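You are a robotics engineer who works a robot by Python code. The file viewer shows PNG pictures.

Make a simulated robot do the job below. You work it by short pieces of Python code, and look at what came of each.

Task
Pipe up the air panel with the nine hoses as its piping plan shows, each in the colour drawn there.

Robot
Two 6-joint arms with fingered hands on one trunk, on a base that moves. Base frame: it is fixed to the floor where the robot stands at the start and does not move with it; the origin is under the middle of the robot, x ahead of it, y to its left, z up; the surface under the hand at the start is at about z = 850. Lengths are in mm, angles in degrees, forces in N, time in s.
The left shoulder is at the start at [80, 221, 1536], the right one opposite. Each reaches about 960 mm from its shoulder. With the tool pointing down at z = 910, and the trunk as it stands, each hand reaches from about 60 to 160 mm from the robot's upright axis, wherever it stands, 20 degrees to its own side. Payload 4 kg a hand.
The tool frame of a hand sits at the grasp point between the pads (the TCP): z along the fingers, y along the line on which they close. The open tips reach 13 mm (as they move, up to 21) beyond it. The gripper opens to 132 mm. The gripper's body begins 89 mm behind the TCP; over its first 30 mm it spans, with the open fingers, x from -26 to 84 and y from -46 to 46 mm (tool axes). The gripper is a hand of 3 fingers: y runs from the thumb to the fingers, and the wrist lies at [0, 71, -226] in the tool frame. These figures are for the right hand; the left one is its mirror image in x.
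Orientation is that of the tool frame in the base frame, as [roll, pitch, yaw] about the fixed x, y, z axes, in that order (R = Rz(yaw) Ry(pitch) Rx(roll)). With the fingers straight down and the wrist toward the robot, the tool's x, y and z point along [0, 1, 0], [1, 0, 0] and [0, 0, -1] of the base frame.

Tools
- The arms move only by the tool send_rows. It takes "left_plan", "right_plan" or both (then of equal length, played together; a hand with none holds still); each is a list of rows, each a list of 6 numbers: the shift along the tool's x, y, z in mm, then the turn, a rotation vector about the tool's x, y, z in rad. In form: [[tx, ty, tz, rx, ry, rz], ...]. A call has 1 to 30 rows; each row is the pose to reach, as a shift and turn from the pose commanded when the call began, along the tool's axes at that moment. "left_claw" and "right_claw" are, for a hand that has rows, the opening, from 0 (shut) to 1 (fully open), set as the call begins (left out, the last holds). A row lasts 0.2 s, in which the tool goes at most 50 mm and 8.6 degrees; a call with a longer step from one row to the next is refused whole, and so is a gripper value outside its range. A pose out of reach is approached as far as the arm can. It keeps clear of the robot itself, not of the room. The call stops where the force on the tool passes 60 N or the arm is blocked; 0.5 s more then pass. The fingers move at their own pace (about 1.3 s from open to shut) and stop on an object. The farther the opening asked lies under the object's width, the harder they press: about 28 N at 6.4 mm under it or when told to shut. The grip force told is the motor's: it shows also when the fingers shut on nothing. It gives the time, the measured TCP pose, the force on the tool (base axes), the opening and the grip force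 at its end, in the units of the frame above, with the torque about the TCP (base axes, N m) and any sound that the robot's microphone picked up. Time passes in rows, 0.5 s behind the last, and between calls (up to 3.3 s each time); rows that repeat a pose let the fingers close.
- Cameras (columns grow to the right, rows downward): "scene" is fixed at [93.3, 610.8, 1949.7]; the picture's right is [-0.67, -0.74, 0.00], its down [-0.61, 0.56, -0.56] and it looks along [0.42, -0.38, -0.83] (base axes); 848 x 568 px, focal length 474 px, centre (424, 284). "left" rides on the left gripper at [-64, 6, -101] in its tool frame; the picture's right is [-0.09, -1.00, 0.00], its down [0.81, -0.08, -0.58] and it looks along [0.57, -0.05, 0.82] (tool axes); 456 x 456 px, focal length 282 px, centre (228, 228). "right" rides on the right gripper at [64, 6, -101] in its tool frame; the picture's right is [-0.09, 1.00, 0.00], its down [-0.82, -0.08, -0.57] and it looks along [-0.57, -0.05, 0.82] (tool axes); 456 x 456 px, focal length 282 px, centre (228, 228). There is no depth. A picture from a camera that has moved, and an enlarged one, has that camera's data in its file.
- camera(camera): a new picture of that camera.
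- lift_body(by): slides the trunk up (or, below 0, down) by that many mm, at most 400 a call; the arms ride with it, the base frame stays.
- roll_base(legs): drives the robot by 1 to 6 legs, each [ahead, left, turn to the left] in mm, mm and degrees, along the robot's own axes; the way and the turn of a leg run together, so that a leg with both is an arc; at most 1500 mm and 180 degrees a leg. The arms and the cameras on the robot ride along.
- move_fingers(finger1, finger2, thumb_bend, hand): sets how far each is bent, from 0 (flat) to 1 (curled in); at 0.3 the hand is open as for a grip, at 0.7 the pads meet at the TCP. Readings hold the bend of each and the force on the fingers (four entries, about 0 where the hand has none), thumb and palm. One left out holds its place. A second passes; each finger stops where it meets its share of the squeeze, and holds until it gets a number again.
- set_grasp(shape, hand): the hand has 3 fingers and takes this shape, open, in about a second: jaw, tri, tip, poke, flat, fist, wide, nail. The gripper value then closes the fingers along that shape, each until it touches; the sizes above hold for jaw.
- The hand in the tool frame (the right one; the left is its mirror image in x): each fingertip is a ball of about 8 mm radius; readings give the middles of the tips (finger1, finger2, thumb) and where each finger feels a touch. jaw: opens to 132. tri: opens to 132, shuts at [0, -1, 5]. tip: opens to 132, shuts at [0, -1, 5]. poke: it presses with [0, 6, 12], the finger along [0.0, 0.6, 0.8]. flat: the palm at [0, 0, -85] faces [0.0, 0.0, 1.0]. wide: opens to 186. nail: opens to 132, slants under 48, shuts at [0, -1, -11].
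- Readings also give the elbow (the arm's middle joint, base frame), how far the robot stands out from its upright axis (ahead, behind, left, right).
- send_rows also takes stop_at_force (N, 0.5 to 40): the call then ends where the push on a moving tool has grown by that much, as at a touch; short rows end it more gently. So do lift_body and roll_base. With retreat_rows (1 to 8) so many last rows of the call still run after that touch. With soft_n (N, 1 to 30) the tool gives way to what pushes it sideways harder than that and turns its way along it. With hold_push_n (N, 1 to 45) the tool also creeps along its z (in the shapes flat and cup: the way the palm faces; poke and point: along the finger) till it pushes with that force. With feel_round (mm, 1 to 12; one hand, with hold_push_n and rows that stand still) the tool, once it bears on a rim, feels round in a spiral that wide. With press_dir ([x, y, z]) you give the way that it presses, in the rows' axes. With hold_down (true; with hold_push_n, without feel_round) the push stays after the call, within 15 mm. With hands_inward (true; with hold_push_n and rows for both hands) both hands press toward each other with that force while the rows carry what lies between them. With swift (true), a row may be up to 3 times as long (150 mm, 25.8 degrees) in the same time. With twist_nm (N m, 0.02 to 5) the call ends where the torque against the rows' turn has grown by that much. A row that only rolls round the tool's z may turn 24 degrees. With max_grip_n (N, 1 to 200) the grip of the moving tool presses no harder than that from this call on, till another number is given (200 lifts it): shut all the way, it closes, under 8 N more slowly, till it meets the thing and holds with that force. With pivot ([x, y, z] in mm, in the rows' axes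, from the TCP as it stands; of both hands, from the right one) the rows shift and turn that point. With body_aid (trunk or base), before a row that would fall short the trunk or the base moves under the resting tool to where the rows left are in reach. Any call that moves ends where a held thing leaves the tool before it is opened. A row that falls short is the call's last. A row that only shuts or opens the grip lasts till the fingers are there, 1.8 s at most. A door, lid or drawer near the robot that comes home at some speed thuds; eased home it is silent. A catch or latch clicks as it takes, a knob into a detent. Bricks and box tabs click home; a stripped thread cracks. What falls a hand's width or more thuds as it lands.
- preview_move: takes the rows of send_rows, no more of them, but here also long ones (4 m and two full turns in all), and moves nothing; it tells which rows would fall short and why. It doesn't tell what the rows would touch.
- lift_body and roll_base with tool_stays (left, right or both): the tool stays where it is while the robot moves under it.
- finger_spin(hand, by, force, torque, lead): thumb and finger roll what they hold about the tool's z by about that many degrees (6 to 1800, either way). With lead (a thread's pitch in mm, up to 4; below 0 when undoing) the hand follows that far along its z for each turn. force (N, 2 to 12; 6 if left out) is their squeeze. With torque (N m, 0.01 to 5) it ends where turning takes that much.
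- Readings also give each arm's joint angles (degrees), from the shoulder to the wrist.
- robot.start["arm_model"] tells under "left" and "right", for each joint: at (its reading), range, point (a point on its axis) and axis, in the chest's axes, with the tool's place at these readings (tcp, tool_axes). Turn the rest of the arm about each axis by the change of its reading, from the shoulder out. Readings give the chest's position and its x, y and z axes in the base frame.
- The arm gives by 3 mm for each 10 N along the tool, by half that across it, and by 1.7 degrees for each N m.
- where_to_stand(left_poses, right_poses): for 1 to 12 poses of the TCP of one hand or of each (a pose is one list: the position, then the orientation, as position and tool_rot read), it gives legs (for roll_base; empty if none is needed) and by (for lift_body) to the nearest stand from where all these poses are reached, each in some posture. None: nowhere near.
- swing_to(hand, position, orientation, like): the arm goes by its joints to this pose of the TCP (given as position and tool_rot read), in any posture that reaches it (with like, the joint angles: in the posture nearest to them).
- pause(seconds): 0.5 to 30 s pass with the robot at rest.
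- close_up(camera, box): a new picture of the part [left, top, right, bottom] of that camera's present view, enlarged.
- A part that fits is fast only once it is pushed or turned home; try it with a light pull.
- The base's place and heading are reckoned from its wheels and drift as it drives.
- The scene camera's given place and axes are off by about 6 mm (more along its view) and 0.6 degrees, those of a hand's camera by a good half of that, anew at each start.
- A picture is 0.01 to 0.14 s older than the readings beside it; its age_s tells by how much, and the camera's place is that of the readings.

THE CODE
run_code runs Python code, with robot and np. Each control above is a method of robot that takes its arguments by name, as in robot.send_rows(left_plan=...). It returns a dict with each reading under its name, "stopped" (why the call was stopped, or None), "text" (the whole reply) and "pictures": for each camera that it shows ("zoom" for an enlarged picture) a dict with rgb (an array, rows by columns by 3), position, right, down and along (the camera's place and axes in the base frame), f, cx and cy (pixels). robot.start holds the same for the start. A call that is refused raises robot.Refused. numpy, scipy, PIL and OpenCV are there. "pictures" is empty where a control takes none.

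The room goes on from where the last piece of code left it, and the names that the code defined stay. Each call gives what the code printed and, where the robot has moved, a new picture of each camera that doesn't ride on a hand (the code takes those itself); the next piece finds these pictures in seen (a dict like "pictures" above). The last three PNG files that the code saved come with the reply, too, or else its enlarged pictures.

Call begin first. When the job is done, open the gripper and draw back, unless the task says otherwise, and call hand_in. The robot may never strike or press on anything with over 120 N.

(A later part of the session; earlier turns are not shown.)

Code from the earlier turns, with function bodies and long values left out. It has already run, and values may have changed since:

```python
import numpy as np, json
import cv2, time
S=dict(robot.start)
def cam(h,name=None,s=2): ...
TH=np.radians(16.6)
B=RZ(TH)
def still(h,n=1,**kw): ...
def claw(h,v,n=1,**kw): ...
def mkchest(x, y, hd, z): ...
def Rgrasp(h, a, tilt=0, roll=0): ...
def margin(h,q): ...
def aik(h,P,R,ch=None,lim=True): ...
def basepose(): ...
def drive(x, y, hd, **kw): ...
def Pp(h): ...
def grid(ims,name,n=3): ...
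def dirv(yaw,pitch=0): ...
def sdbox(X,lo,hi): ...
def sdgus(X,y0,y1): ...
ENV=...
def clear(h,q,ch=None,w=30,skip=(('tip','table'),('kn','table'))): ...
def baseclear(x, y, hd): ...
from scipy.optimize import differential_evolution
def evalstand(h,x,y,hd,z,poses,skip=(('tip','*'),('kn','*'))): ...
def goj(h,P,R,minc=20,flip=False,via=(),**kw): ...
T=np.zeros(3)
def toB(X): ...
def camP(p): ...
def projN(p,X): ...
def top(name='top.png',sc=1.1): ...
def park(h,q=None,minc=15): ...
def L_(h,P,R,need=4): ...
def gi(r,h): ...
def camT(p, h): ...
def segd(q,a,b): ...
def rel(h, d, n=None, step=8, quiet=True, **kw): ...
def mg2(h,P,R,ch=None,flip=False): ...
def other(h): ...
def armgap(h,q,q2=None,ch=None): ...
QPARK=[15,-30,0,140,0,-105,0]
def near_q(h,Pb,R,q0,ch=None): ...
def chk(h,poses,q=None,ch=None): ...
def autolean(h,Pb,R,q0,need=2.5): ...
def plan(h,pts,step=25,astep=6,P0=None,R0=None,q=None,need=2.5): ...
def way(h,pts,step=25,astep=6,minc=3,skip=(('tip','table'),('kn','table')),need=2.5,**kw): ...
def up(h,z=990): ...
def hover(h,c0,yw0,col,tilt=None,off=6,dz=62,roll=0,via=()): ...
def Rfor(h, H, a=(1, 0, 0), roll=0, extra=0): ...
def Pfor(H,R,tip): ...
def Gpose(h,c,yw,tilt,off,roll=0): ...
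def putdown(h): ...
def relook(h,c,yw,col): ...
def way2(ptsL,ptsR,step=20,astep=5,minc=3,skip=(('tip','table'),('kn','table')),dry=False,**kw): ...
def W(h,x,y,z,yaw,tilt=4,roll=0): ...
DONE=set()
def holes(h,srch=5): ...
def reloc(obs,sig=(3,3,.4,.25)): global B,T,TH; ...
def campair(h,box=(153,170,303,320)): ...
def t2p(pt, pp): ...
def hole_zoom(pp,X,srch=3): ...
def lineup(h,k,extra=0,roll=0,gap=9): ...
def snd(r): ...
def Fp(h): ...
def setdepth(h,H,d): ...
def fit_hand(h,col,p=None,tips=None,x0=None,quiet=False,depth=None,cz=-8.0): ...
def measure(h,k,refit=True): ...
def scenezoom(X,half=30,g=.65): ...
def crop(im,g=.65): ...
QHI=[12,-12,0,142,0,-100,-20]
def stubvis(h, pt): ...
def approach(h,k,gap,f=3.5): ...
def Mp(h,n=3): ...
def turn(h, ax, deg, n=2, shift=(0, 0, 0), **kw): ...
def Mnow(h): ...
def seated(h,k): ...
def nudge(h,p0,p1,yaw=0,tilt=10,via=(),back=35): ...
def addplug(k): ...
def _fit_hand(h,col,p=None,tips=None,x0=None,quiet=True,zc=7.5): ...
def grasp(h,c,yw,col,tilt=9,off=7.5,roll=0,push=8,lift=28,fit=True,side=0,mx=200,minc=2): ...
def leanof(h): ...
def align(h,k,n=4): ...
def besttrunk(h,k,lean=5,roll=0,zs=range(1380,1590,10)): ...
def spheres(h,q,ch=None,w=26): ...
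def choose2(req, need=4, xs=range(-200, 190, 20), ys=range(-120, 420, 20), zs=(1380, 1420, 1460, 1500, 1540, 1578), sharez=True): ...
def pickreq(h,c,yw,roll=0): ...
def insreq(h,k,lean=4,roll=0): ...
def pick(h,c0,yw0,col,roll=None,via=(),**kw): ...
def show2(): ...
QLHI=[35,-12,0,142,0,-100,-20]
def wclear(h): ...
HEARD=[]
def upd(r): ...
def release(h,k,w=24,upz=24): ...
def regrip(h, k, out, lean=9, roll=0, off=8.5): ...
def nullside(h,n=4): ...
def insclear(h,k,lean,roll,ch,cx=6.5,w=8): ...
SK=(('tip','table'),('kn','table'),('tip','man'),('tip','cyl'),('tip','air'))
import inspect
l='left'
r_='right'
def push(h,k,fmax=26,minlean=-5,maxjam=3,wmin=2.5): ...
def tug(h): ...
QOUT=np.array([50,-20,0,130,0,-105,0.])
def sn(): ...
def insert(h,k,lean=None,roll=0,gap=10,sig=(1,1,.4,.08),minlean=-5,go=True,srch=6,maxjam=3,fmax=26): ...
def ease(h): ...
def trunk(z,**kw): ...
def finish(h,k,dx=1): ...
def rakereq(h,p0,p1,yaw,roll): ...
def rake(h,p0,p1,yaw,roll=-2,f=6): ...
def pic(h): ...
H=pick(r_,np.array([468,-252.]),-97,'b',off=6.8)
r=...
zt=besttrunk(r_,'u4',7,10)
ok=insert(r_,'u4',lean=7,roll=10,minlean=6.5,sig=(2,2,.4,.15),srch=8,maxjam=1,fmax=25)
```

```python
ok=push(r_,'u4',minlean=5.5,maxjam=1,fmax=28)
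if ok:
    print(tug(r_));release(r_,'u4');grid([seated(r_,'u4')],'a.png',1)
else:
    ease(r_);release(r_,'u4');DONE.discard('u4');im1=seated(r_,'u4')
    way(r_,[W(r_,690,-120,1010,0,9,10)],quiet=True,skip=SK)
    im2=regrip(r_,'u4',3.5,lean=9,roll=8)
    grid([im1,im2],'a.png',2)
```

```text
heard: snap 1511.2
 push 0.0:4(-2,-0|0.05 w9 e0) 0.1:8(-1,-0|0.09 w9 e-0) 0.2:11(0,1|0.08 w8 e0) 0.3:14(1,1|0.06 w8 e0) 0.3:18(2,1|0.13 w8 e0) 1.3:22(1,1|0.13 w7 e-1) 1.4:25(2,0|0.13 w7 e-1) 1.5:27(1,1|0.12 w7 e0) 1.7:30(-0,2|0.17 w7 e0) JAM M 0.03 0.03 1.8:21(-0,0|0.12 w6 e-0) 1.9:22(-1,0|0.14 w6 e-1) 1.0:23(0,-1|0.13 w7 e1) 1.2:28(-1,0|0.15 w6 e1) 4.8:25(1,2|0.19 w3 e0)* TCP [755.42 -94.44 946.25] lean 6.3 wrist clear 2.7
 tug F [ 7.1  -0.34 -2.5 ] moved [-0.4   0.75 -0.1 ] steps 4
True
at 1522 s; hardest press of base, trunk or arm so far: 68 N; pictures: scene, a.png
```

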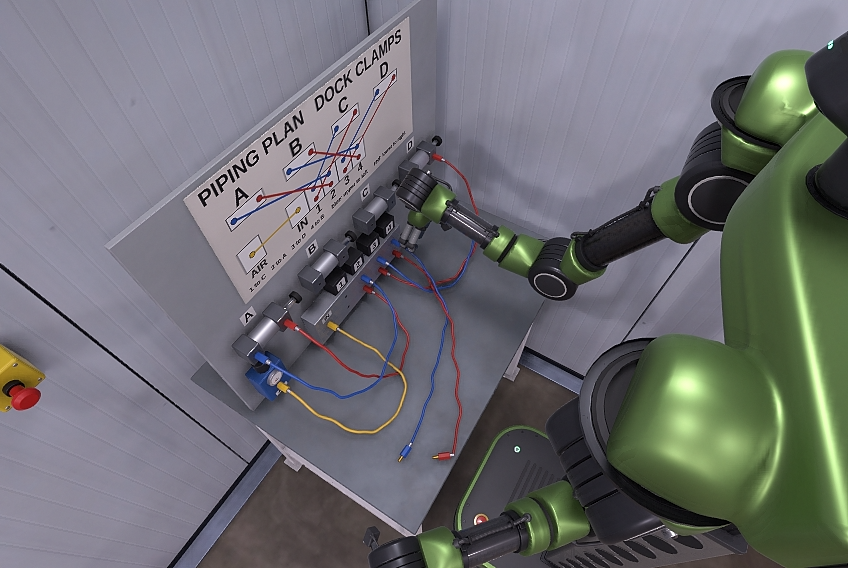

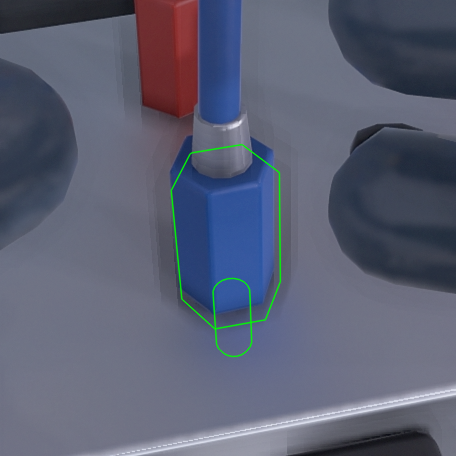

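```python
way(r_,[W(r_,660,-125,1040,-5,10,10)],quiet=True,skip=SK);trunk(1578)
way(r_,[W(r_,560,-150,1160,-10,12,5)],quiet=True,skip=SK);park(r_,QHI)
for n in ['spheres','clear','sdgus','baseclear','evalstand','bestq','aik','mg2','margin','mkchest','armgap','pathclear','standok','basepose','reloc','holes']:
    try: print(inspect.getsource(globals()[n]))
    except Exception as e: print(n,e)
print(ENV);print(QHI,QPARK,QLHI,B,T,TH)
```

```text
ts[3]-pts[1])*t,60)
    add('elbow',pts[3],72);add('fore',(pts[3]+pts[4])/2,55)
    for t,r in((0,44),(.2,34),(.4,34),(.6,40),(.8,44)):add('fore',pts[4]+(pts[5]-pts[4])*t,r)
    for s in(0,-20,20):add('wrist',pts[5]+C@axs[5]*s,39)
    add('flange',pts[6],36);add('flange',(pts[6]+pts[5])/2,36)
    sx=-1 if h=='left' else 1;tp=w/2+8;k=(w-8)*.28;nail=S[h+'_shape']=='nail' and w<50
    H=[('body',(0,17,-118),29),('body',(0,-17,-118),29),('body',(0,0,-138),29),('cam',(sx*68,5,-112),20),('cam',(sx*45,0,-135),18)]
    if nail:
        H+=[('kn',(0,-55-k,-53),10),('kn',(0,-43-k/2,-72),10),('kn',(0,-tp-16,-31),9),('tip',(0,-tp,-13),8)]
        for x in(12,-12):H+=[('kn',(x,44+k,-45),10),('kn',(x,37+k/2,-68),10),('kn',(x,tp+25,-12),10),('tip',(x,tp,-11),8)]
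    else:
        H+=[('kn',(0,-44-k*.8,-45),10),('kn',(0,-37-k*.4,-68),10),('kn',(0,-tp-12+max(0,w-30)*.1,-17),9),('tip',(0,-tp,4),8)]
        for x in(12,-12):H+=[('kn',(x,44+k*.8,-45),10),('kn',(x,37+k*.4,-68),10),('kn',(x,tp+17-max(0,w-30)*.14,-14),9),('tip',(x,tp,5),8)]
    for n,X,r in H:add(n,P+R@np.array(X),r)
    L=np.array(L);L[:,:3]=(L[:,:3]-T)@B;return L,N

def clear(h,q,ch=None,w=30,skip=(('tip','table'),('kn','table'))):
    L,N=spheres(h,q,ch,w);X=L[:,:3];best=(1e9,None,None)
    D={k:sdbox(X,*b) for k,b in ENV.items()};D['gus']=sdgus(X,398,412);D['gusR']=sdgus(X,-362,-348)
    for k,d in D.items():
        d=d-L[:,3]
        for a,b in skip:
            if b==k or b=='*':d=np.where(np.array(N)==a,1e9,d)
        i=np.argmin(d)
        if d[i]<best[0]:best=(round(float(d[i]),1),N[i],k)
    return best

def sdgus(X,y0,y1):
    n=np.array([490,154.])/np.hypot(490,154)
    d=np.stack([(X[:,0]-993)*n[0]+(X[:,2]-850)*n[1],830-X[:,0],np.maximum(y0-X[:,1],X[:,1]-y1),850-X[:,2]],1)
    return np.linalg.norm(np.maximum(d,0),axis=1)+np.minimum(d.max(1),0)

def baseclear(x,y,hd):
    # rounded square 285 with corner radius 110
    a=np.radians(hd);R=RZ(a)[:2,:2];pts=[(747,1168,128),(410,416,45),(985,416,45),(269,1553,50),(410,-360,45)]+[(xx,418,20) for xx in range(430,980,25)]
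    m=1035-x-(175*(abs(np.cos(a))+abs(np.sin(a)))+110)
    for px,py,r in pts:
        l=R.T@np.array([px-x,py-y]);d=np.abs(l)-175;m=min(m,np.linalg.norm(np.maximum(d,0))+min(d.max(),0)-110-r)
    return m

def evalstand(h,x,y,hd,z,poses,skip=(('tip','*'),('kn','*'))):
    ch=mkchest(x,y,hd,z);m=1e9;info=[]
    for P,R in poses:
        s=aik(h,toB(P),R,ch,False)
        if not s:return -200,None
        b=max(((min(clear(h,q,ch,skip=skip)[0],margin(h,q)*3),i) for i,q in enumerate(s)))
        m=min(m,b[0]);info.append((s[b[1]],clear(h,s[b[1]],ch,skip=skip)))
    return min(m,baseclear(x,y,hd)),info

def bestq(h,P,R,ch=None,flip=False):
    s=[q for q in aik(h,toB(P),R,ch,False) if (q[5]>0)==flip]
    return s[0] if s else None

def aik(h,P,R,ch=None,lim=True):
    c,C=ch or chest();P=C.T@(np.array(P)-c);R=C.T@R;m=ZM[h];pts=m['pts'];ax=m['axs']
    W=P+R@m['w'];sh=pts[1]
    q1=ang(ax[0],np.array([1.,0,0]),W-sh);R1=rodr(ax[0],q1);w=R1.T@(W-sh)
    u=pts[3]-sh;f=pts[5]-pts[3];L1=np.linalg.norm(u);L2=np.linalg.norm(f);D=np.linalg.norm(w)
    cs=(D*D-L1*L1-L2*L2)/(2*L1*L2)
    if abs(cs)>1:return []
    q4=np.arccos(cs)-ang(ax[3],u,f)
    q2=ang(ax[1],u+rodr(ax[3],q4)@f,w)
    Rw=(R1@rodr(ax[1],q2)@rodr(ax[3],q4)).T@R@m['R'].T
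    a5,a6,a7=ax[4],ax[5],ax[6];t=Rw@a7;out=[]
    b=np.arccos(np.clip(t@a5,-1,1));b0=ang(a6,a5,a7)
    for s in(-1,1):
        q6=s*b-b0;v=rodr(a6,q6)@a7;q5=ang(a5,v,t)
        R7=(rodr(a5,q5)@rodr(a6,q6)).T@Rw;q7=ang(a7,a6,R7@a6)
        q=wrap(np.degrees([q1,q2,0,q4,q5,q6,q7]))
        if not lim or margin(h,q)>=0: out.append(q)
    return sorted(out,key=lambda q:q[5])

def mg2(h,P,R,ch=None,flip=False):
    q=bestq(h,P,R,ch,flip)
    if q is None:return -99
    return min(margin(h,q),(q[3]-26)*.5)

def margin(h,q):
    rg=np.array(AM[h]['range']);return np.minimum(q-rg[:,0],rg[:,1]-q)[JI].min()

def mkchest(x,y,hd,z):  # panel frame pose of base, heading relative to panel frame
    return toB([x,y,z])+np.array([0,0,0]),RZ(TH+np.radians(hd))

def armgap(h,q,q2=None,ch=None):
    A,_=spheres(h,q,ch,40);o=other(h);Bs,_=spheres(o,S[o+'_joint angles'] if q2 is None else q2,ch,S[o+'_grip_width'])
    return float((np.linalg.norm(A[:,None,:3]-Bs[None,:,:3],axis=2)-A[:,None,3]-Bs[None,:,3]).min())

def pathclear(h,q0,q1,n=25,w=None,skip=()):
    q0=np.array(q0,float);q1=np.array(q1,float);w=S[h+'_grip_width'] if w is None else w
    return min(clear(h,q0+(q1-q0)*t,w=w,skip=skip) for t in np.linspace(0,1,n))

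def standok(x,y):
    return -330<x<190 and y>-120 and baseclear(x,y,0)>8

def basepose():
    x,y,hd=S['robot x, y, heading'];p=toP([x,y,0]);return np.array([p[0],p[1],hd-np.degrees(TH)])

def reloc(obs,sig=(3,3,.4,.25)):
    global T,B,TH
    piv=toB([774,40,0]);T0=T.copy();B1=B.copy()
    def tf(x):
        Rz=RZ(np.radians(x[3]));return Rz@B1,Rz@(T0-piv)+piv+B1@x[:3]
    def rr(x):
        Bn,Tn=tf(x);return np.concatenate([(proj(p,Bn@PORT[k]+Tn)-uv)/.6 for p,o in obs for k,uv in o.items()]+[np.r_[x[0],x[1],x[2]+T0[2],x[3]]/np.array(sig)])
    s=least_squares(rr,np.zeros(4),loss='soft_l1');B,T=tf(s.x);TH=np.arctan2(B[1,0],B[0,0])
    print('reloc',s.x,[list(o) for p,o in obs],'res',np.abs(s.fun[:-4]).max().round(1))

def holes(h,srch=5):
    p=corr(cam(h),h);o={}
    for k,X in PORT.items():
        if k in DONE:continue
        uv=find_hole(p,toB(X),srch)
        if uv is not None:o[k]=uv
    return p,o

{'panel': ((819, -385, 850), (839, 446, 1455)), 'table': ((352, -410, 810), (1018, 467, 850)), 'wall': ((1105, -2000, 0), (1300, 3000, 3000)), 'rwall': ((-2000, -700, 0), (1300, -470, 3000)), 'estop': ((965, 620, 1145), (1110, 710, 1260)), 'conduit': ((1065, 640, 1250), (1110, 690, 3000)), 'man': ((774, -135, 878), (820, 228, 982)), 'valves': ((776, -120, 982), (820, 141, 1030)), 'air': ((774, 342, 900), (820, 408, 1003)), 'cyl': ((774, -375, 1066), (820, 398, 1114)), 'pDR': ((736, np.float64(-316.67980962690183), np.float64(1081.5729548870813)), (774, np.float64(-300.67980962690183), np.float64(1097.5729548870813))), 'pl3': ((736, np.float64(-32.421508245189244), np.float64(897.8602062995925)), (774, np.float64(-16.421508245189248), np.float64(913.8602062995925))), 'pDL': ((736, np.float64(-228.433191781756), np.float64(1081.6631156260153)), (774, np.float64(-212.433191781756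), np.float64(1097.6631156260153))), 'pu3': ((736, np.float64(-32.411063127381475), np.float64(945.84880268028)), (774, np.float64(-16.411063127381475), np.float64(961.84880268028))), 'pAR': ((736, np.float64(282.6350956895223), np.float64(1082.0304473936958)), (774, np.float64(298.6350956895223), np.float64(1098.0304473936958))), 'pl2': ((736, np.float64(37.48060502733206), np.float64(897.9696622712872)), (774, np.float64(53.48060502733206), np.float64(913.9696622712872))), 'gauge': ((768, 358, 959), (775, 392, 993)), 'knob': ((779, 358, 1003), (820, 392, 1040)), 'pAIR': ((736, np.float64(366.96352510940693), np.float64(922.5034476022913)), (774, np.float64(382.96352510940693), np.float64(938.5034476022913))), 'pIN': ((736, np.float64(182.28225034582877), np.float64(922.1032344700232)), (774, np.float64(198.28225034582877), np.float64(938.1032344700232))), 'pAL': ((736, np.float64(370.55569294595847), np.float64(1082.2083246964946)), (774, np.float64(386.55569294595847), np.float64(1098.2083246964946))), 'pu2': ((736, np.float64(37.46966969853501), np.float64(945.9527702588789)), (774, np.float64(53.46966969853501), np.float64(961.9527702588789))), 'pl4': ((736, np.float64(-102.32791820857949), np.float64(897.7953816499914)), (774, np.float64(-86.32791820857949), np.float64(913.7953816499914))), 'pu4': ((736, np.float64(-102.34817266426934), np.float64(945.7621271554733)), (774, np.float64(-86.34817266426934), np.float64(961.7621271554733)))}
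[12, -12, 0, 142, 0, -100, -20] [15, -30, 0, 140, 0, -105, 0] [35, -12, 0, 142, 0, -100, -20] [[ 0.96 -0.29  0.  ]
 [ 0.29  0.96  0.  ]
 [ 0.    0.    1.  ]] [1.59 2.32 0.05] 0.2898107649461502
at 1529 s; hardest press of base, trunk or arm so far: 68 N; pictures: scene
```

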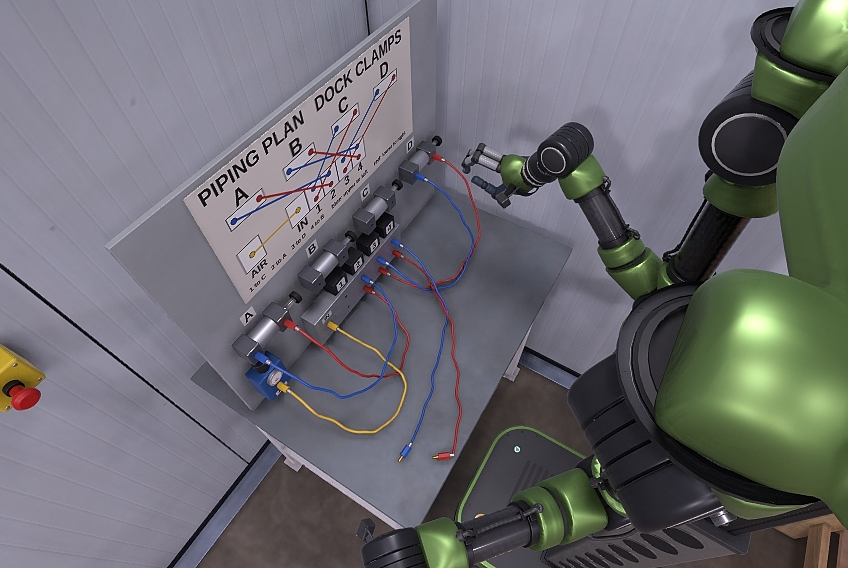

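```python
import time
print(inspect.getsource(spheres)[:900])
def ev1(x,c,yws,h='left'):
    G,Rg=Gpose(h,np.array([c[0],c[1],857.]),x[6],x[4],7,x[5])
    m,info=evalstand(h,*x[:4],[(G,Rg)],skip=(('tip','table'),('kn','table')))
    return m,info
t0=time.time()
for c,yr in (((890,288),(89,91)),((940,288),(80,100)),((975,288),(80,100))):
    s=differential_evolution(lambda x:-ev1(x,c,yr)[0],[(300,750),(720,1050),(-120,10),(1150,1578),(-4,10),(-8,10),yr],seed=1,maxiter=45,popsize=12,polish=False,tol=1e-3)
    print(c,s.x.round(0),ev1(s.x,c,yr),round(baseclear(*s.x[:3])),time.time()-t0)
```

```text
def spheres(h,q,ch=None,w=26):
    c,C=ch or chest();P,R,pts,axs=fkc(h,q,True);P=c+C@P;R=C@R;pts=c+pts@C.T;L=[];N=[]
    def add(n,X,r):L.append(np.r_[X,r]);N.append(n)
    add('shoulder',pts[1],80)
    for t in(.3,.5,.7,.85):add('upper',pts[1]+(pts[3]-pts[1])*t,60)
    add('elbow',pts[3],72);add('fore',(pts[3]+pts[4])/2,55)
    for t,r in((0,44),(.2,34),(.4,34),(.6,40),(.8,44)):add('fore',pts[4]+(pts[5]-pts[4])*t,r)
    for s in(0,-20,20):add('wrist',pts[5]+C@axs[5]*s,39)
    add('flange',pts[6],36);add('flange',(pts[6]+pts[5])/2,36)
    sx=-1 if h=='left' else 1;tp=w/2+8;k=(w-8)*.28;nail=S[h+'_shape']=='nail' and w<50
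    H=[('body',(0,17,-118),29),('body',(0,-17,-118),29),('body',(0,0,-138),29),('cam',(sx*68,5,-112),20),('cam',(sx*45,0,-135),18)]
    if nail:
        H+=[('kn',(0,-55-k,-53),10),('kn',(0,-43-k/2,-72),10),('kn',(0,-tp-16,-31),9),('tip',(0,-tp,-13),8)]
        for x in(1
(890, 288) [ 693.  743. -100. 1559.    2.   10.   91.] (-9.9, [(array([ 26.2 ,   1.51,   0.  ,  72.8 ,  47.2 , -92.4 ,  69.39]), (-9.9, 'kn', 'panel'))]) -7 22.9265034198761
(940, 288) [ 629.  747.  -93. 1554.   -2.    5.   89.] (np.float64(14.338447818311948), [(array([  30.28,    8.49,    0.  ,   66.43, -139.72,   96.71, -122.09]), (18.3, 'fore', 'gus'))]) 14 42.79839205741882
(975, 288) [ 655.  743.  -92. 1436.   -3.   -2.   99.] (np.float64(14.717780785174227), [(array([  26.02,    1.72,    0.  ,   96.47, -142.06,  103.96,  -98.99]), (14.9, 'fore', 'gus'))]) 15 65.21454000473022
at 1529 s; hardest press of base, trunk or arm so far: 68 N; pictures: none, as the robot has not moved
```

```python
def armbest(b,c,yw=90,h='left',tr=(-4,10),rr=(-8,10),skip=(('tip','table'),('kn','table'))):
    best=(-999,)
    for z in range(1230,1590,25):
        ch=mkchest(*b,z)
        for ti in np.linspace(*tr,3):
            for ro in np.linspace(*rr,3):
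                G,Rg=Gpose(h,np.array([c[0],c[1],857.]),yw,ti,7,ro)
                for q in aik(h,toB(G),Rg,ch,False):
                    if min(margin(h,q),(q[3]-26)*.5)<3:continue
                    cl=clear(h,q,ch,skip=skip)
                    if cl[0]>best[0]:best=(cl[0],cl[1:],z,ti,ro,q.round())
    return best
for b in ((630,747,-92),(600,760,-90),(560,770,-90),(600,770,-80),(540,790,-70),(500,810,-45),(520,790,-20),(520,760,0),(600,750,0),(680,740,-90)):
    print(b,'base',round(baseclear(*b)))
    for c in((940,288),(970,288),(970,230)):print('   ',c,armbest(b,c))
```

```text
(630, 747, -92) base 12
    (940, 288) (13.4, ('fore', 'gus'), 1580, np.float64(-4.0), np.float64(1.0), array([ 27.,   8.,   0.,  63.,  38., -89.,  57.]))
    (970, 288) (10.4, ('fore', 'gus'), 1580, np.float64(-4.0), np.float64(-8.0), array([ 26.,   7.,   0.,  66.,  31., -85.,  59.]))
    (970, 230) (9.4, ('wrist', 'wall'), 1580, np.float64(-4.0), np.float64(1.0), array([ 27.,  21.,   0.,  44.,  38., -84.,  53.]))
(600, 760, -90) base -5
    (940, 288) (11.0, ('fore', 'gus'), 1580, np.float64(-4.0), np.float64(1.0), array([ 27.,  14.,   0.,  56.,  38., -88.,  54.]))
    (970, 288) (9.8, ('wrist', 'wall'), 1580, np.float64(-4.0), np.float64(1.0), array([ 30.,  17.,   0.,  52.,  36., -89.,  51.]))
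    (970, 230) (7.8, ('fore', 'gus'), 1555, np.float64(-4.0), np.float64(1.0), array([ 27.,  25.,   0.,  43.,  38., -87.,  53.]))
(560, 770, -90) base -15
    (940, 288) (8.0, ('wrist', 'wall'), 1555, np.float64(-4.0), np.float64(10.0), array([ 34.,  23.,   0.,  44.,  42., -96.,  48.]))
    (970, 288) (10.7, ('wrist', 'wall'), 1580, np.float64(-4.0), np.float64(1.0), array([ 34.,  24.,   0.,  41.,  35., -88.,  46.]))
    (970, 230) (-6.7, ('fore', 'gus'), 1530, np.float64(-4.0), np.float64(1.0), array([ 30.,  29.,   0.,  40.,  36., -90.,  52.]))
(600, 770, -80) base -43
    (940, 288) (15.7, ('fore', 'gus'), 1555, np.float64(3.0), np.float64(1.0), array([ 12.,  25.,   0.,  43.,  37., -89.,  62.]))
    (970, 288) (18.6, ('fore', 'gus'), 1580, np.float64(3.0), np.float64(-8.0), array([ 11.,  27.,   0.,  37.,  29., -81.,  61.]))
    (970, 230) (9.1, ('wrist', 'wall'), 1530, np.float64(-4.0), np.float64(1.0), array([ 13.,  34.,   0.,  33.,  39., -84.,  55.]))
(540, 790, -70) base -53
    (940, 288) (10.8, ('fore', 'gus'), 1505, np.float64(-4.0), np.float64(1.0), array([  6.,  34.,   0.,  38.,  38., -89.,  56.]))
    (970, 288) (9.0, ('wrist', 'wall'), 1480, np.float64(-4.0), np.float64(1.0), array([  9.,  35.,   0.,  40.,  37., -94.,  56.]))
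    (970, 230) (-0.2, ('fore', 'gus'), 1405, np.float64(-4.0), np.float64(1.0), array([  6.,  43.,   0.,  38.,  38., -97.,  62.]))
(500, 810, -45) base 15
    (940, 288) (-9.1, ('fore', 'gus'), 1230, np.float64(-4.0), np.float64(1.0), array([ -19.,   59.,    0.,   37.,   40., -109.,   71.]))
    (970, 288) (-9.6, ('fore', 'gus'), 1255, np.float64(-4.0), np.float64(-8.0), array([ -19.,   58.,    0.,   36.,   31., -104.,   67.]))
    (970, 230) (-999,)
(520, 790, -20) base 18
    (940, 288) (-999,)
    (970, 288) (-999,)
    (970, 230) (-999,)
(520, 760, 0) base 1
    (940, 288) (-999,)
    (970, 288) (-999,)
    (970, 230) (-999,)
(600, 750, 0) base 5
    (940, 288) (-999,)
    (970, 288) (-999,)
    (970, 230) (-999,)
(680, 740, -90) base 15
    (940, 288) (15.2, ('upper', 'estop'), 1580, np.float64(10.0), np.float64(1.0), array([ 15.,  14.,   0.,  55.,  37., -91.,  72.]))
    (970, 288) (10.7, ('elbow', 'estop'), 1580, np.float64(10.0), np.float64(-8.0), array([ 15.,  13.,   0.,  58.,  29., -89.,  75.]))
    (970, 230) (19.6, ('fore', 'gus'), 1580, np.float64(10.0), np.float64(-8.0), array([ 13.,  26.,   0.,  39.,  30., -82.,  73.]))
at 1529 s; hardest press of base, trunk or arm so far: 68 N; pictures: none, as the robot has not moved
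```

```python
def clearall(h,q,ch=None,w=30,skip=(('tip','table'),('kn','table'))):
    L,N=spheres(h,q,ch,w);X=L[:,:3];N=np.array(N)
    D={k:sdbox(X,*b) for k,b in ENV.items() if k in('panel','table','wall','estop','conduit','cyl')};D['gus']=sdgus(X,398,412);out={}
    for k,d in D.items():
        d=d-L[:,3]
        for a,b in skip:
            if b==k or b=='*':d=np.where(N==a,1e9,d)
        i=np.argmin(d);out[k]=(round(float(d[i])),str(N[i]))
    return out
def score(c):return min(v[0]-(15 if k=='estop' else 0) for k,v in c.items())
for ty in (120,170,220,288,355):
  for tilt in (0,9,20):
    best=(-999,)
    for bx in range(600,745,20):
      for z in (1500,1540,1580):
        ch=mkchest(bx,742,-90,z)
        for tx in (935,950,965,980):
          G,Rg=Gpose(l,np.array([tx,ty,857.]),90,tilt,7,0)
          for q in aik(l,toB(G),Rg,ch,False):
            if min(margin(l,q),(q[3]-26)*.5)<2:continue
            c=clearall(l,q,ch);s=score(c)
            if s>best[0]:best=(s,bx,z,tx,{k:c[k] for k in('gus','estop','wall','panel')},q.round())
    print(ty,tilt,best)
```

```text
120 0 (26, 740, 1500, 950, {'gus': (30, 'elbow'), 'estop': (61, 'upper'), 'wall': (31, 'wrist'), 'panel': (40, 'kn')}, array([  6.,  34.,   0.,  39.,  40., -81.,  74.]))
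120 9 (-999,)
120 20 (-999,)
170 0 (31, 720, 1540, 950, {'gus': (32, 'fore'), 'estop': (47, 'upper'), 'wall': (31, 'wrist'), 'panel': (40, 'kn')}, array([  9.,  26.,   0.,  45.,  40., -81.,  71.]))
170 9 (26, 740, 1500, 950, {'gus': (29, 'elbow'), 'estop': (47, 'upper'), 'wall': (30, 'wrist'), 'panel': (40, 'kn')}, array([  6.,  29.,   0.,  46.,  39., -90.,  82.]))
170 20 (-999,)
220 0 (25, 680, 1580, 950, {'gus': (25, 'fore'), 'estop': (44, 'upper'), 'wall': (32, 'wrist'), 'panel': (40, 'kn')}, array([ 15.,  21.,   0.,  46.,  39., -81.,  64.]))
220 9 (31, 700, 1580, 950, {'gus': (35, 'elbow'), 'estop': (88, 'upper'), 'wall': (31, 'wrist'), 'panel': (40, 'kn')}, array([ 12.,  29.,   0.,  31.,  38., -81.,  69.]))
220 20 (26, 740, 1500, 950, {'gus': (31, 'elbow'), 'estop': (43, 'upper'), 'wall': (30, 'wrist'), 'panel': (40, 'kn')}, array([  7.,  28.,   0.,  47.,  38., -98.,  88.]))
288 0 (16, 600, 1580, 965, {'gus': (16, 'fore'), 'estop': (35, 'elbow'), 'wall': (18, 'wrist'), 'panel': (38, 'fore')}, array([ 29.,  15.,   0.,  55.,  34., -92.,  55.]))
288 9 (17, 640, 1580, 965, {'gus': (19, 'fore'), 'estop': (33, 'elbow'), 'wall': (17, 'wrist'), 'panel': (40, 'elbow')}, array([ 23.,  18.,   0.,  50.,  33., -93.,  65.]))
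288 20 (30, 700, 1580, 950, {'gus': (35, 'fore'), 'estop': (53, 'upper'), 'wall': (30, 'wrist'), 'panel': (40, 'kn')}, array([ 12.,  23.,   0.,  41.,  35., -92.,  77.]))
355 0 (18, 600, 1540, 965, {'gus': (21, 'body'), 'estop': (41, 'fore'), 'wall': (18, 'wrist'), 'panel': (55, 'kn')}, array([  34.,    2.,    0.,   78.,   33., -103.,   57.]))
355 9 (16, 600, 1540, 965, {'gus': (16, 'fore'), 'estop': (33, 'elbow'), 'wall': (17, 'wrist'), 'panel': (55, 'kn')}, array([  32.,    7.,    0.,   72.,   30., -107.,   63.]))
355 20 (15, 600, 1580, 965, {'gus': (15, 'fore'), 'estop': (41, 'elbow'), 'wall': (16, 'wrist'), 'panel': (31, 'elbow')}, array([  29.,   17.,    0.,   49.,   27., -102.,   66.]))
at 1529 s; hardest press of base, trunk or arm so far: 68 N; pictures: none, as the robot has not moved
```

```python
z=top(sc=1.2)
r=upd(robot.set_grasp(shape='tip',hand=l));print(r['left_fingertips'],r['left_bend'])
for w in (100,60,30,15,0):
    r=claw(l,w/132,6);print(w,r['left_grip_width'],r['left_fingertips'],r['left_bend'])
r=upd(robot.set_grasp(shape='jaw',hand=l))
for w in (132,100,60,30,15,0):
    r=claw(l,w/132,6);print(w,r['left_grip_width'],r['left_fingertips'],r['left_bend'])
for tb in (.3,.2,.1,0):
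    r=upd(robot.move_fingers(hand=l,thumb_bend=tb,finger1=.9,finger2=.9));print(tb,r['left_fingertips'],r['left_bend'])
r=upd(robot.move_fingers(hand=l,thumb_bend=.3,finger1=.15,finger2=.15));print(r['left_fingertips'],r['left_bend'])
```

```text
[[-12.1, 70.4, 5.7], [12.6, 69.9, 7.1], [0.5, -73.5, 4.1]] [0.32, 0.33, 0.31]
100 100.3 [[-12.2, 58.3, 4.5], [12.3, 57.9, 5.8], [0.2, -58.9, 3.5]] [0.4, 0.4, 0.4]
60 59.7 [[-11.5, 37.8, 5.8], [12.1, 38.1, 5.5], [0.2, -39.3, 3.6]] [0.52, 0.52, 0.52]
30 29.3 [[-11.9, 23.2, 4.7], [12.5, 22.9, 4.9], [0.2, -24.6, 3.8]] [0.61, 0.61, 0.61]
15 14.4 [[-12.1, 15.9, 4.7], [11.7, 15.6, 5.3], [-0.2, -16.6, 3.9]] [0.65, 0.65, 0.66]
0 0.0 [[-12.1, 1.4, 3.0], [12.0, 1.3, 3.6], [0.1, 1.1, 0.9]] [0.73, 0.73, 0.74]
132 130.9 [[-11.6, 74.4, 5.3], [12.2, 74.5, 4.8], [-0.3, -75.1, 3.9]] [0.3, 0.3, 0.3]
100 101.0 [[-11.7, 57.3, 5.2], [11.6, 58.2, 4.7], [0.5, -58.4, 3.7]] [0.4, 0.4, 0.39]
60 60.0 [[-12.5, 38.8, 5.0], [12.0, 38.0, 4.7], [0.5, -39.2, 3.2]] [0.52, 0.52, 0.52]
30 30.9 [[-12.0, 22.6, 5.3], [12.3, 21.5, 5.2], [0.1, -24.1, 3.3]] [0.61, 0.61, 0.6]
15 15.0 [[-11.6, 16.1, 4.7], [12.3, 16.3, 5.0], [0.0, -16.3, 3.7]] [0.65, 0.65, 0.66]
0 0.2 [[-12.1, 1.0, 2.8], [12.1, 0.8, 2.6], [0.6, 1.4, 0.0]] [0.73, 0.73, 0.75]
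0.3 [[-12.6, -16.8, -19.5], [12.0, -16.7, -18.8], [-0.4, -74.5, 5.7]] [0.86, 0.87, 0.26]
0.2 [[-12.8, -18.3, -24.5], [11.8, -19.2, -25.4], [0.5, -85.2, -1.8]] [0.9, 0.9, 0.27]
0.1 [[-12.8, -18.3, -24.5], [11.8, -19.2, -25.4], [0.3, -94.6, -7.3]] [0.9, 0.9, 0.03]
0 [[-12.8, -18.3, -24.5], [11.8, -19.2, -25.4], [0.0, -103.5, -14.4]] [0.9, 0.9, 0.03]
[[-12.6, 37.6, 4.6], [11.9, 37.1, 4.4], [-0.1, -75.3, 4.2]] [0.52, 0.53, 0.3]
at 1559 s; hardest press of base, trunk or arm so far: 68 N; pictures: scene, top.png
```

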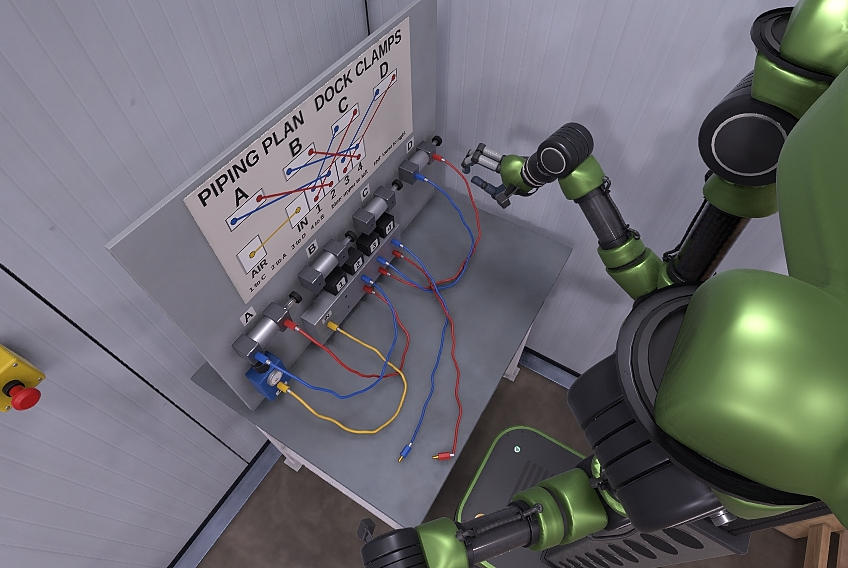

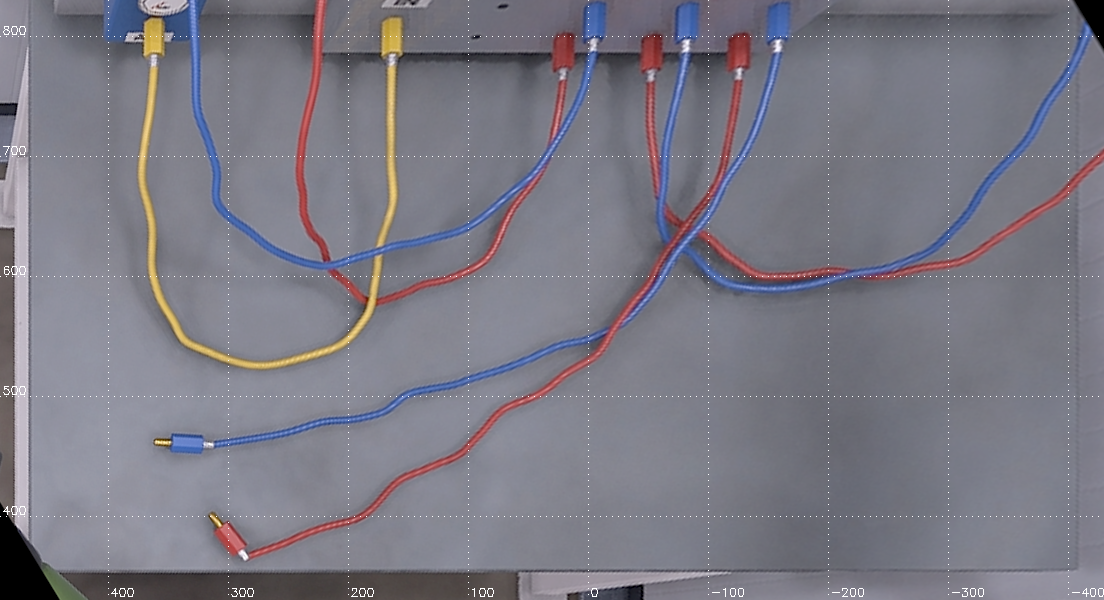

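```python
upd(robot.set_grasp(shape='jaw',hand=l));claw(l,26/132,6)
drive(20,160,0)
R=Rgrasp(l,dirv(100),0,1);X=np.array([474,235,0.])
print(mg2(l,X+[0,0,862],R,mkchest(*basepose(),1578)))
P,R2=L_(l,X+[0,0,925],R,3);goj(l,P,R2,minc=5,quiet=True);still(l,1)
p=camP(cam(l));im=(255*(p['rgb']/255)**.7).astype(np.uint8).copy()
for d in ([0,0],[-2,12],[2,-12],[10,0]):
    uv=projN(p,X+[d[0],d[1],853]);cv2.circle(im,(int(uv[0]),int(uv[1])),2,(0,255,0),-1)
grid([im],'a.png',1)
```

```text
drive None [ 22.81 164.62   0.4 ] [517.0, 290.0, 526.0, 325.0]
7.797903618872397
at 1569 s; hardest press of base, trunk or arm so far: 68 N; pictures: scene, a.png
```

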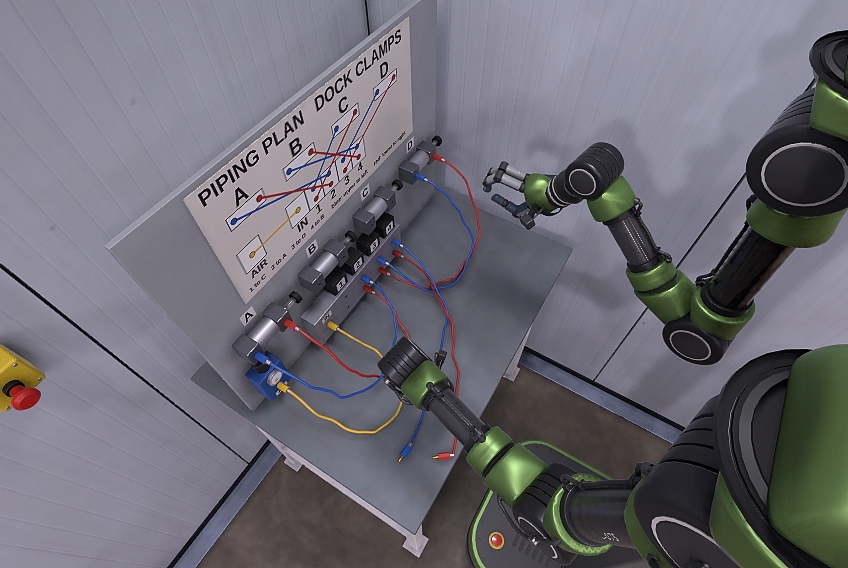

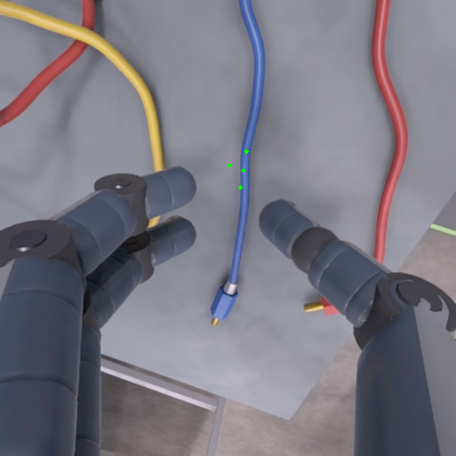

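```python
R=Rgrasp(l,dirv(102),0,-2);X=np.array([473,235,0.])
way(l,[(X+[0,0,890],R),(X+[0,0,871],R)],step=12,skip=SK,need=.5,quiet=True,minc=0)
r=rel(l,[0,0,-14],step=1.5,stop_at_force=2.5);print(Pp(l),r['stopped'],r['left_finger forces'])
r=claw(l,0,3,hold_push_n=4,max_grip_n=10);r=still(l,2);gi(r,l);print(Pp(l))
rel(l,[0,0,20],step=4);r=still(l,2);gi(r,l)
grid([pic(l),cam(l)['rgb']],'a.png',2)
```

```text
[474.79 236.14 865.25] stopped in row 7 (left hand): the force on the tool changed by as much as was asked; the commanded pose now lies on the row's line, as far along as the tool got [0.0, 0.0, 0.1, 0.0, 0.2, 0.0]
  w 0.0 g 10.5 [[-11.8, 4.5, 5.6], [10.7, 5.5, 5.4], [-0.3, -5.8, 4.6]] [1.4, 0.1, 0.0, 0.1, 2.0, 0.1] [[-11.2, 3.2, 12.7], None, [0.3, -4.5, 10.7]]
[476.15 236.15 865.35]
  w 0.0 g 10.2 [[-12.6, 2.4, 4.2], [12.3, 3.3, 4.7], [0.4, -4.7, 3.2]] [0.0, 0.1, 0.0, 0.1, 0.0, 0.1] None
at 1579 s; hardest press of base, trunk or arm so far: 68 N; pictures: scene, a.png
```

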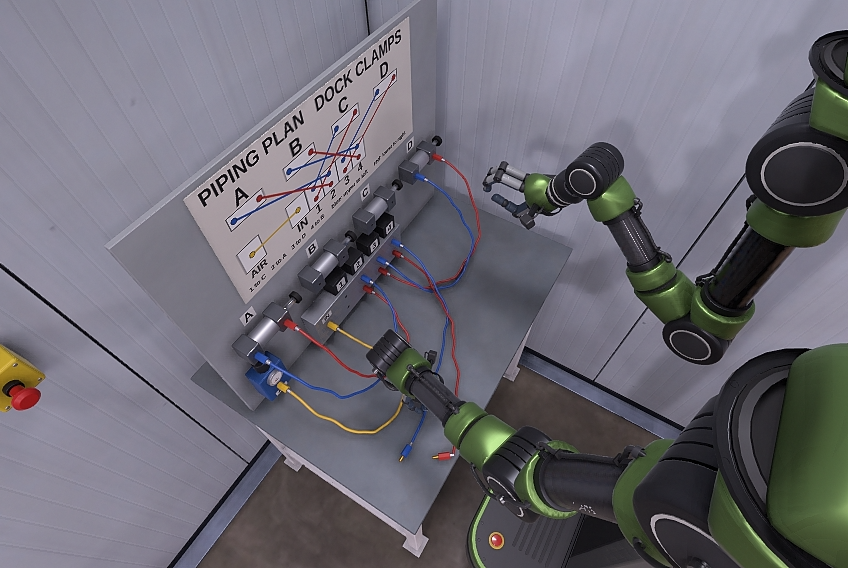

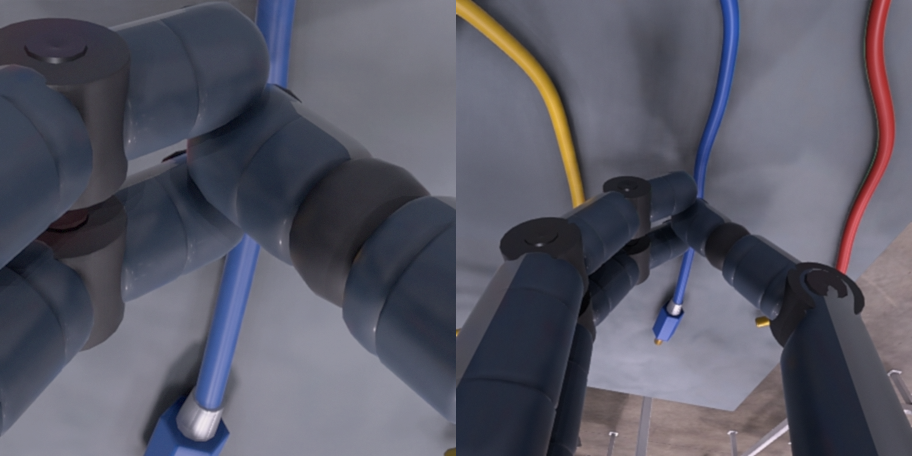

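```python
claw(l,22/132,4)
way(l,[(X+[1,0,869],R)],step=8,skip=SK,need=.5,quiet=True,minc=0)
for i in range(10):
    r=rel(l,[0,0,-1.5],2);print(Pp(l)[2].round(1),Fp(l)[2].round(1),r['left_finger forces'],end=' | ')
    if Fp(l)[2]>7:break
r=claw(l,0,3,hold_push_n=9,max_grip_n=15);r=still(l,2);gi(r,l);print(Pp(l),Fp(l))
im1=pic(l)
rel(l,[0,0,22],step=4);r=still(l,2);gi(r,l)
grid([im1,pic(l),cam(l)['rgb']],'a.png',3)
```

```text
868.5 -0.1 [0.1, 0.1, 0.1, 0.0, 0.0, 0.0] | 865.8 -0.7 [0.0, 0.0, 0.1, 0.0, 0.2, 0.0] | 864.1 3.8 [0.0, 0.0, 0.0, 0.1, 3.3, 0.0] | 863.9 5.5 [0.0, 0.0, 0.0, 0.0, 5.9, 0.0] | 863.6 7.8 [0.0, 0.0, 0.0, 0.0, 9.1, 0.0] |   w 0.2 g 15.3 [[-11.3, 2.5, 6.0], [12.5, 2.2, 5.8], [-0.1, -7.4, 4.7]] [4.4, 1.9, 0.1, 0.0, 0.1, 0.0] [[-10.7, 1.5, 13.6], [10.1, 0.1, 12.3], None]
[475.89 234.56 865.55] [1.05 0.73 5.2 ]
  w 0.2 g 14.7 [[-11.3, 2.5, 6.0], [12.5, 2.2, 5.8], [-0.1, -7.4, 4.7]] [0.1, 0.0, 0.0, 0.0, 0.0, 0.1] None
at 1591 s; hardest press of base, trunk or arm so far: 68 N; pictures: scene, a.png
```

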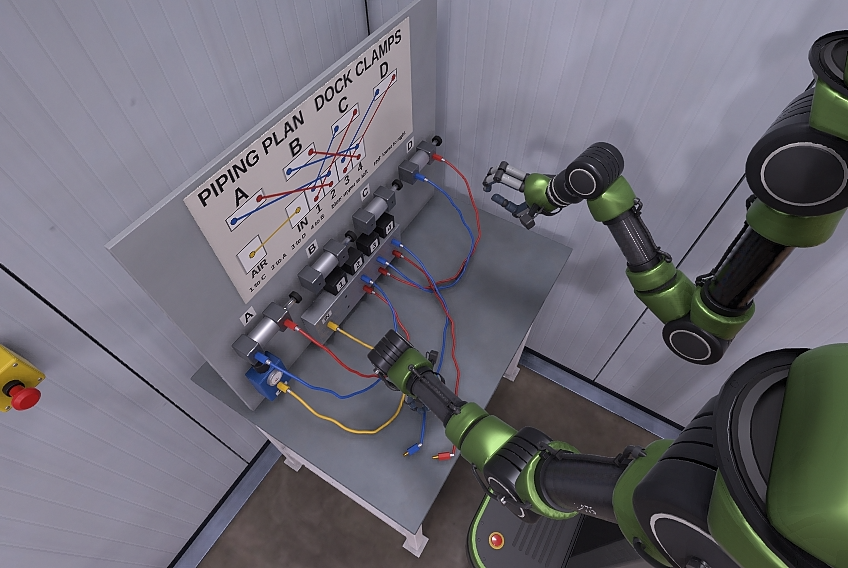

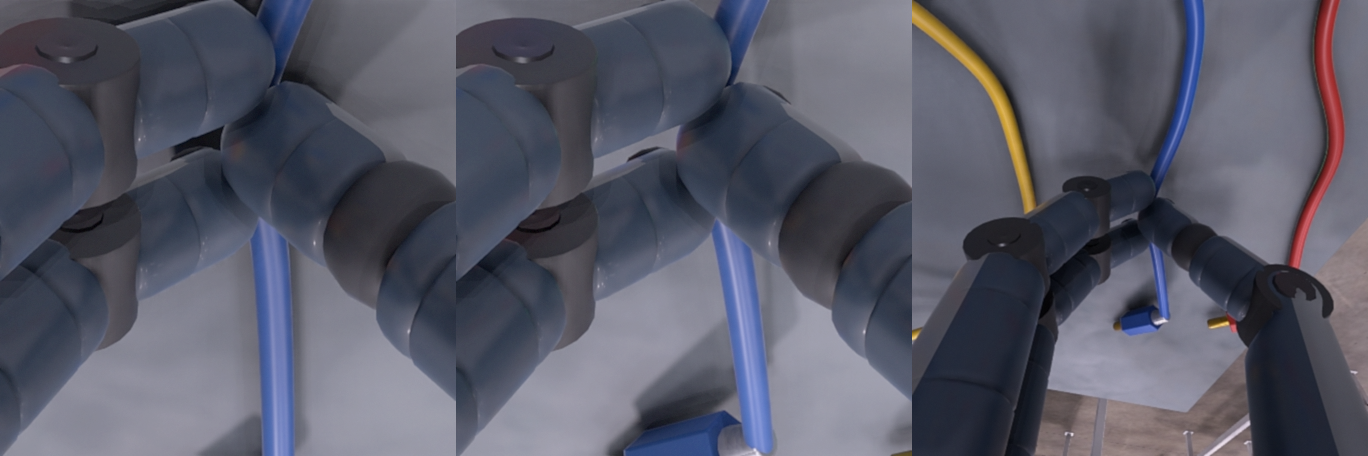

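```python
rel(l,[3,-6,-19],step=4,stop_at_force=3);claw(l,26/132,4,max_grip_n=200);rel(l,[0,0,25],step=8)
way(l,[W(l,460,260,1000,90,5,-10),W(l,450,400,1080,60,10)],quiet=True,skip=SK);park(l,QOUT)
z=top(sc=1.2)
zz=scenezoom(np.array([990,662,1204.]),45) if False else None
p=robot.close_up(camera='scene',box=[0,320,130,450])['pictures']['zoom'];grid([crop(p['rgb'],.8)],'a.png',1)
```

```text
at 1601 s; hardest press of base, trunk or arm so far: 68 N; pictures: scene, top.png, a.png
```

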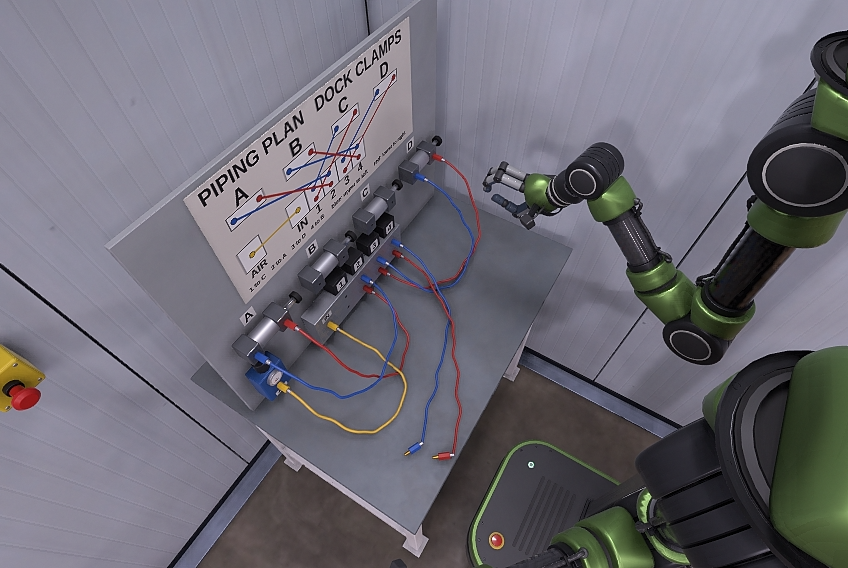

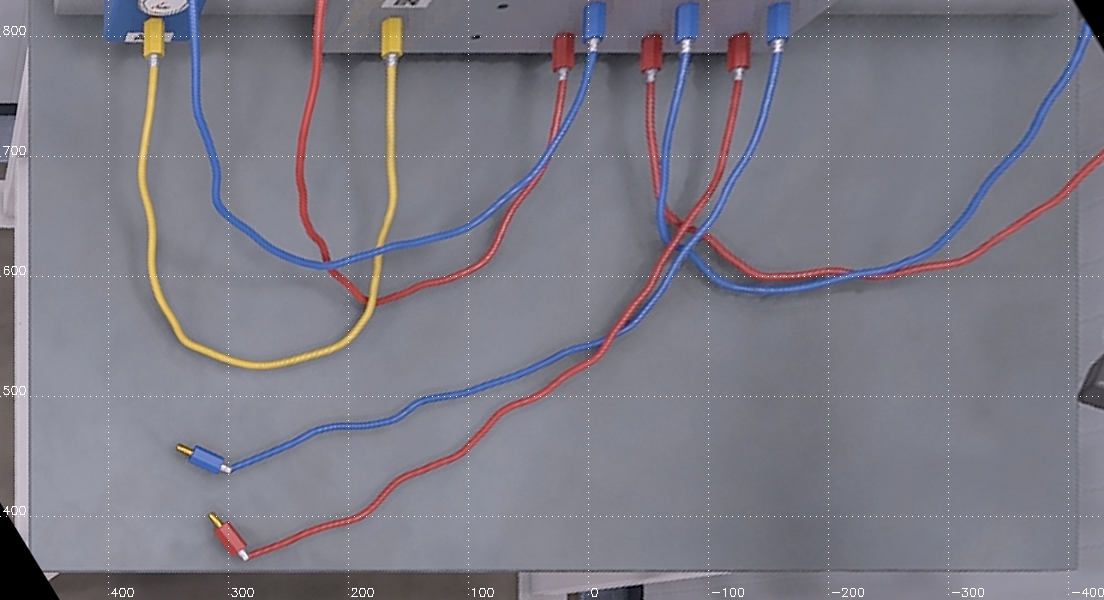

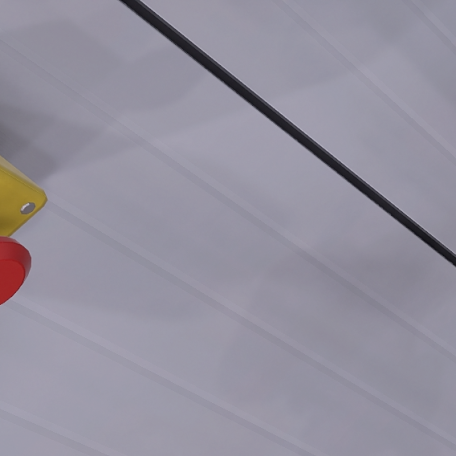

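```python
upd(robot.set_grasp(shape='nail',hand=l));claw(l,26/132,3)
p=camP(cam(l));print(p['position'],p['along'])
grid([p['rgb']],'a.png',1)
```

```text
[ 325.83  557.2  1161.55] [-0.09  0.78 -0.61]
at 1605 s; hardest press of base, trunk or arm so far: 68 N; pictures: scene, a.png
```

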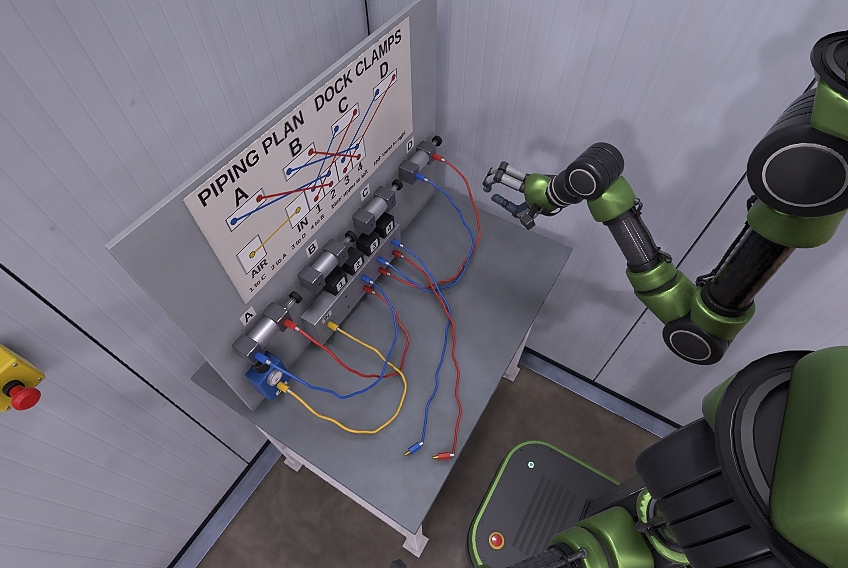

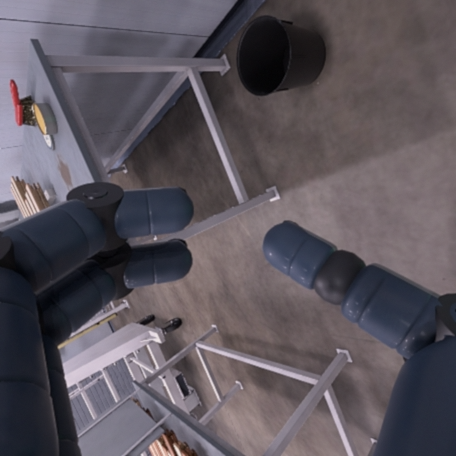

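```python
QL0=np.array([0,-12,0,142,0,-100,0.]);park(l,QL0);print(Pp(l),Pp(r_),S['stands out'])
drive(20,742,0);drive(20,742,-90);print(basepose())
b=basepose();drive(200,742,-90);print(basepose(),S['stands out'])
```

```text
[ 534.18  385.6  1250.75] [ 528.59 -114.66 1248.55] [525.0, 290.0, 293.0, 325.0]
drive None [ 16.4  740.47   0.2 ] [525.0, 290.0, 291.0, 327.0]
drive None [ 21.82 739.06 -90.2 ] [525.0, 290.0, 292.0, 326.0]
[ 21.82 739.06 -90.2 ]
drive None [201.15 745.17 -90.1 ] [525.0, 290.0, 295.0, 323.0]
[201.15 745.17 -90.1 ] [525.0, 290.0, 295.0, 323.0]
at 1618 s; hardest press of base, trunk or arm so far: 68 N; pictures: scene
```

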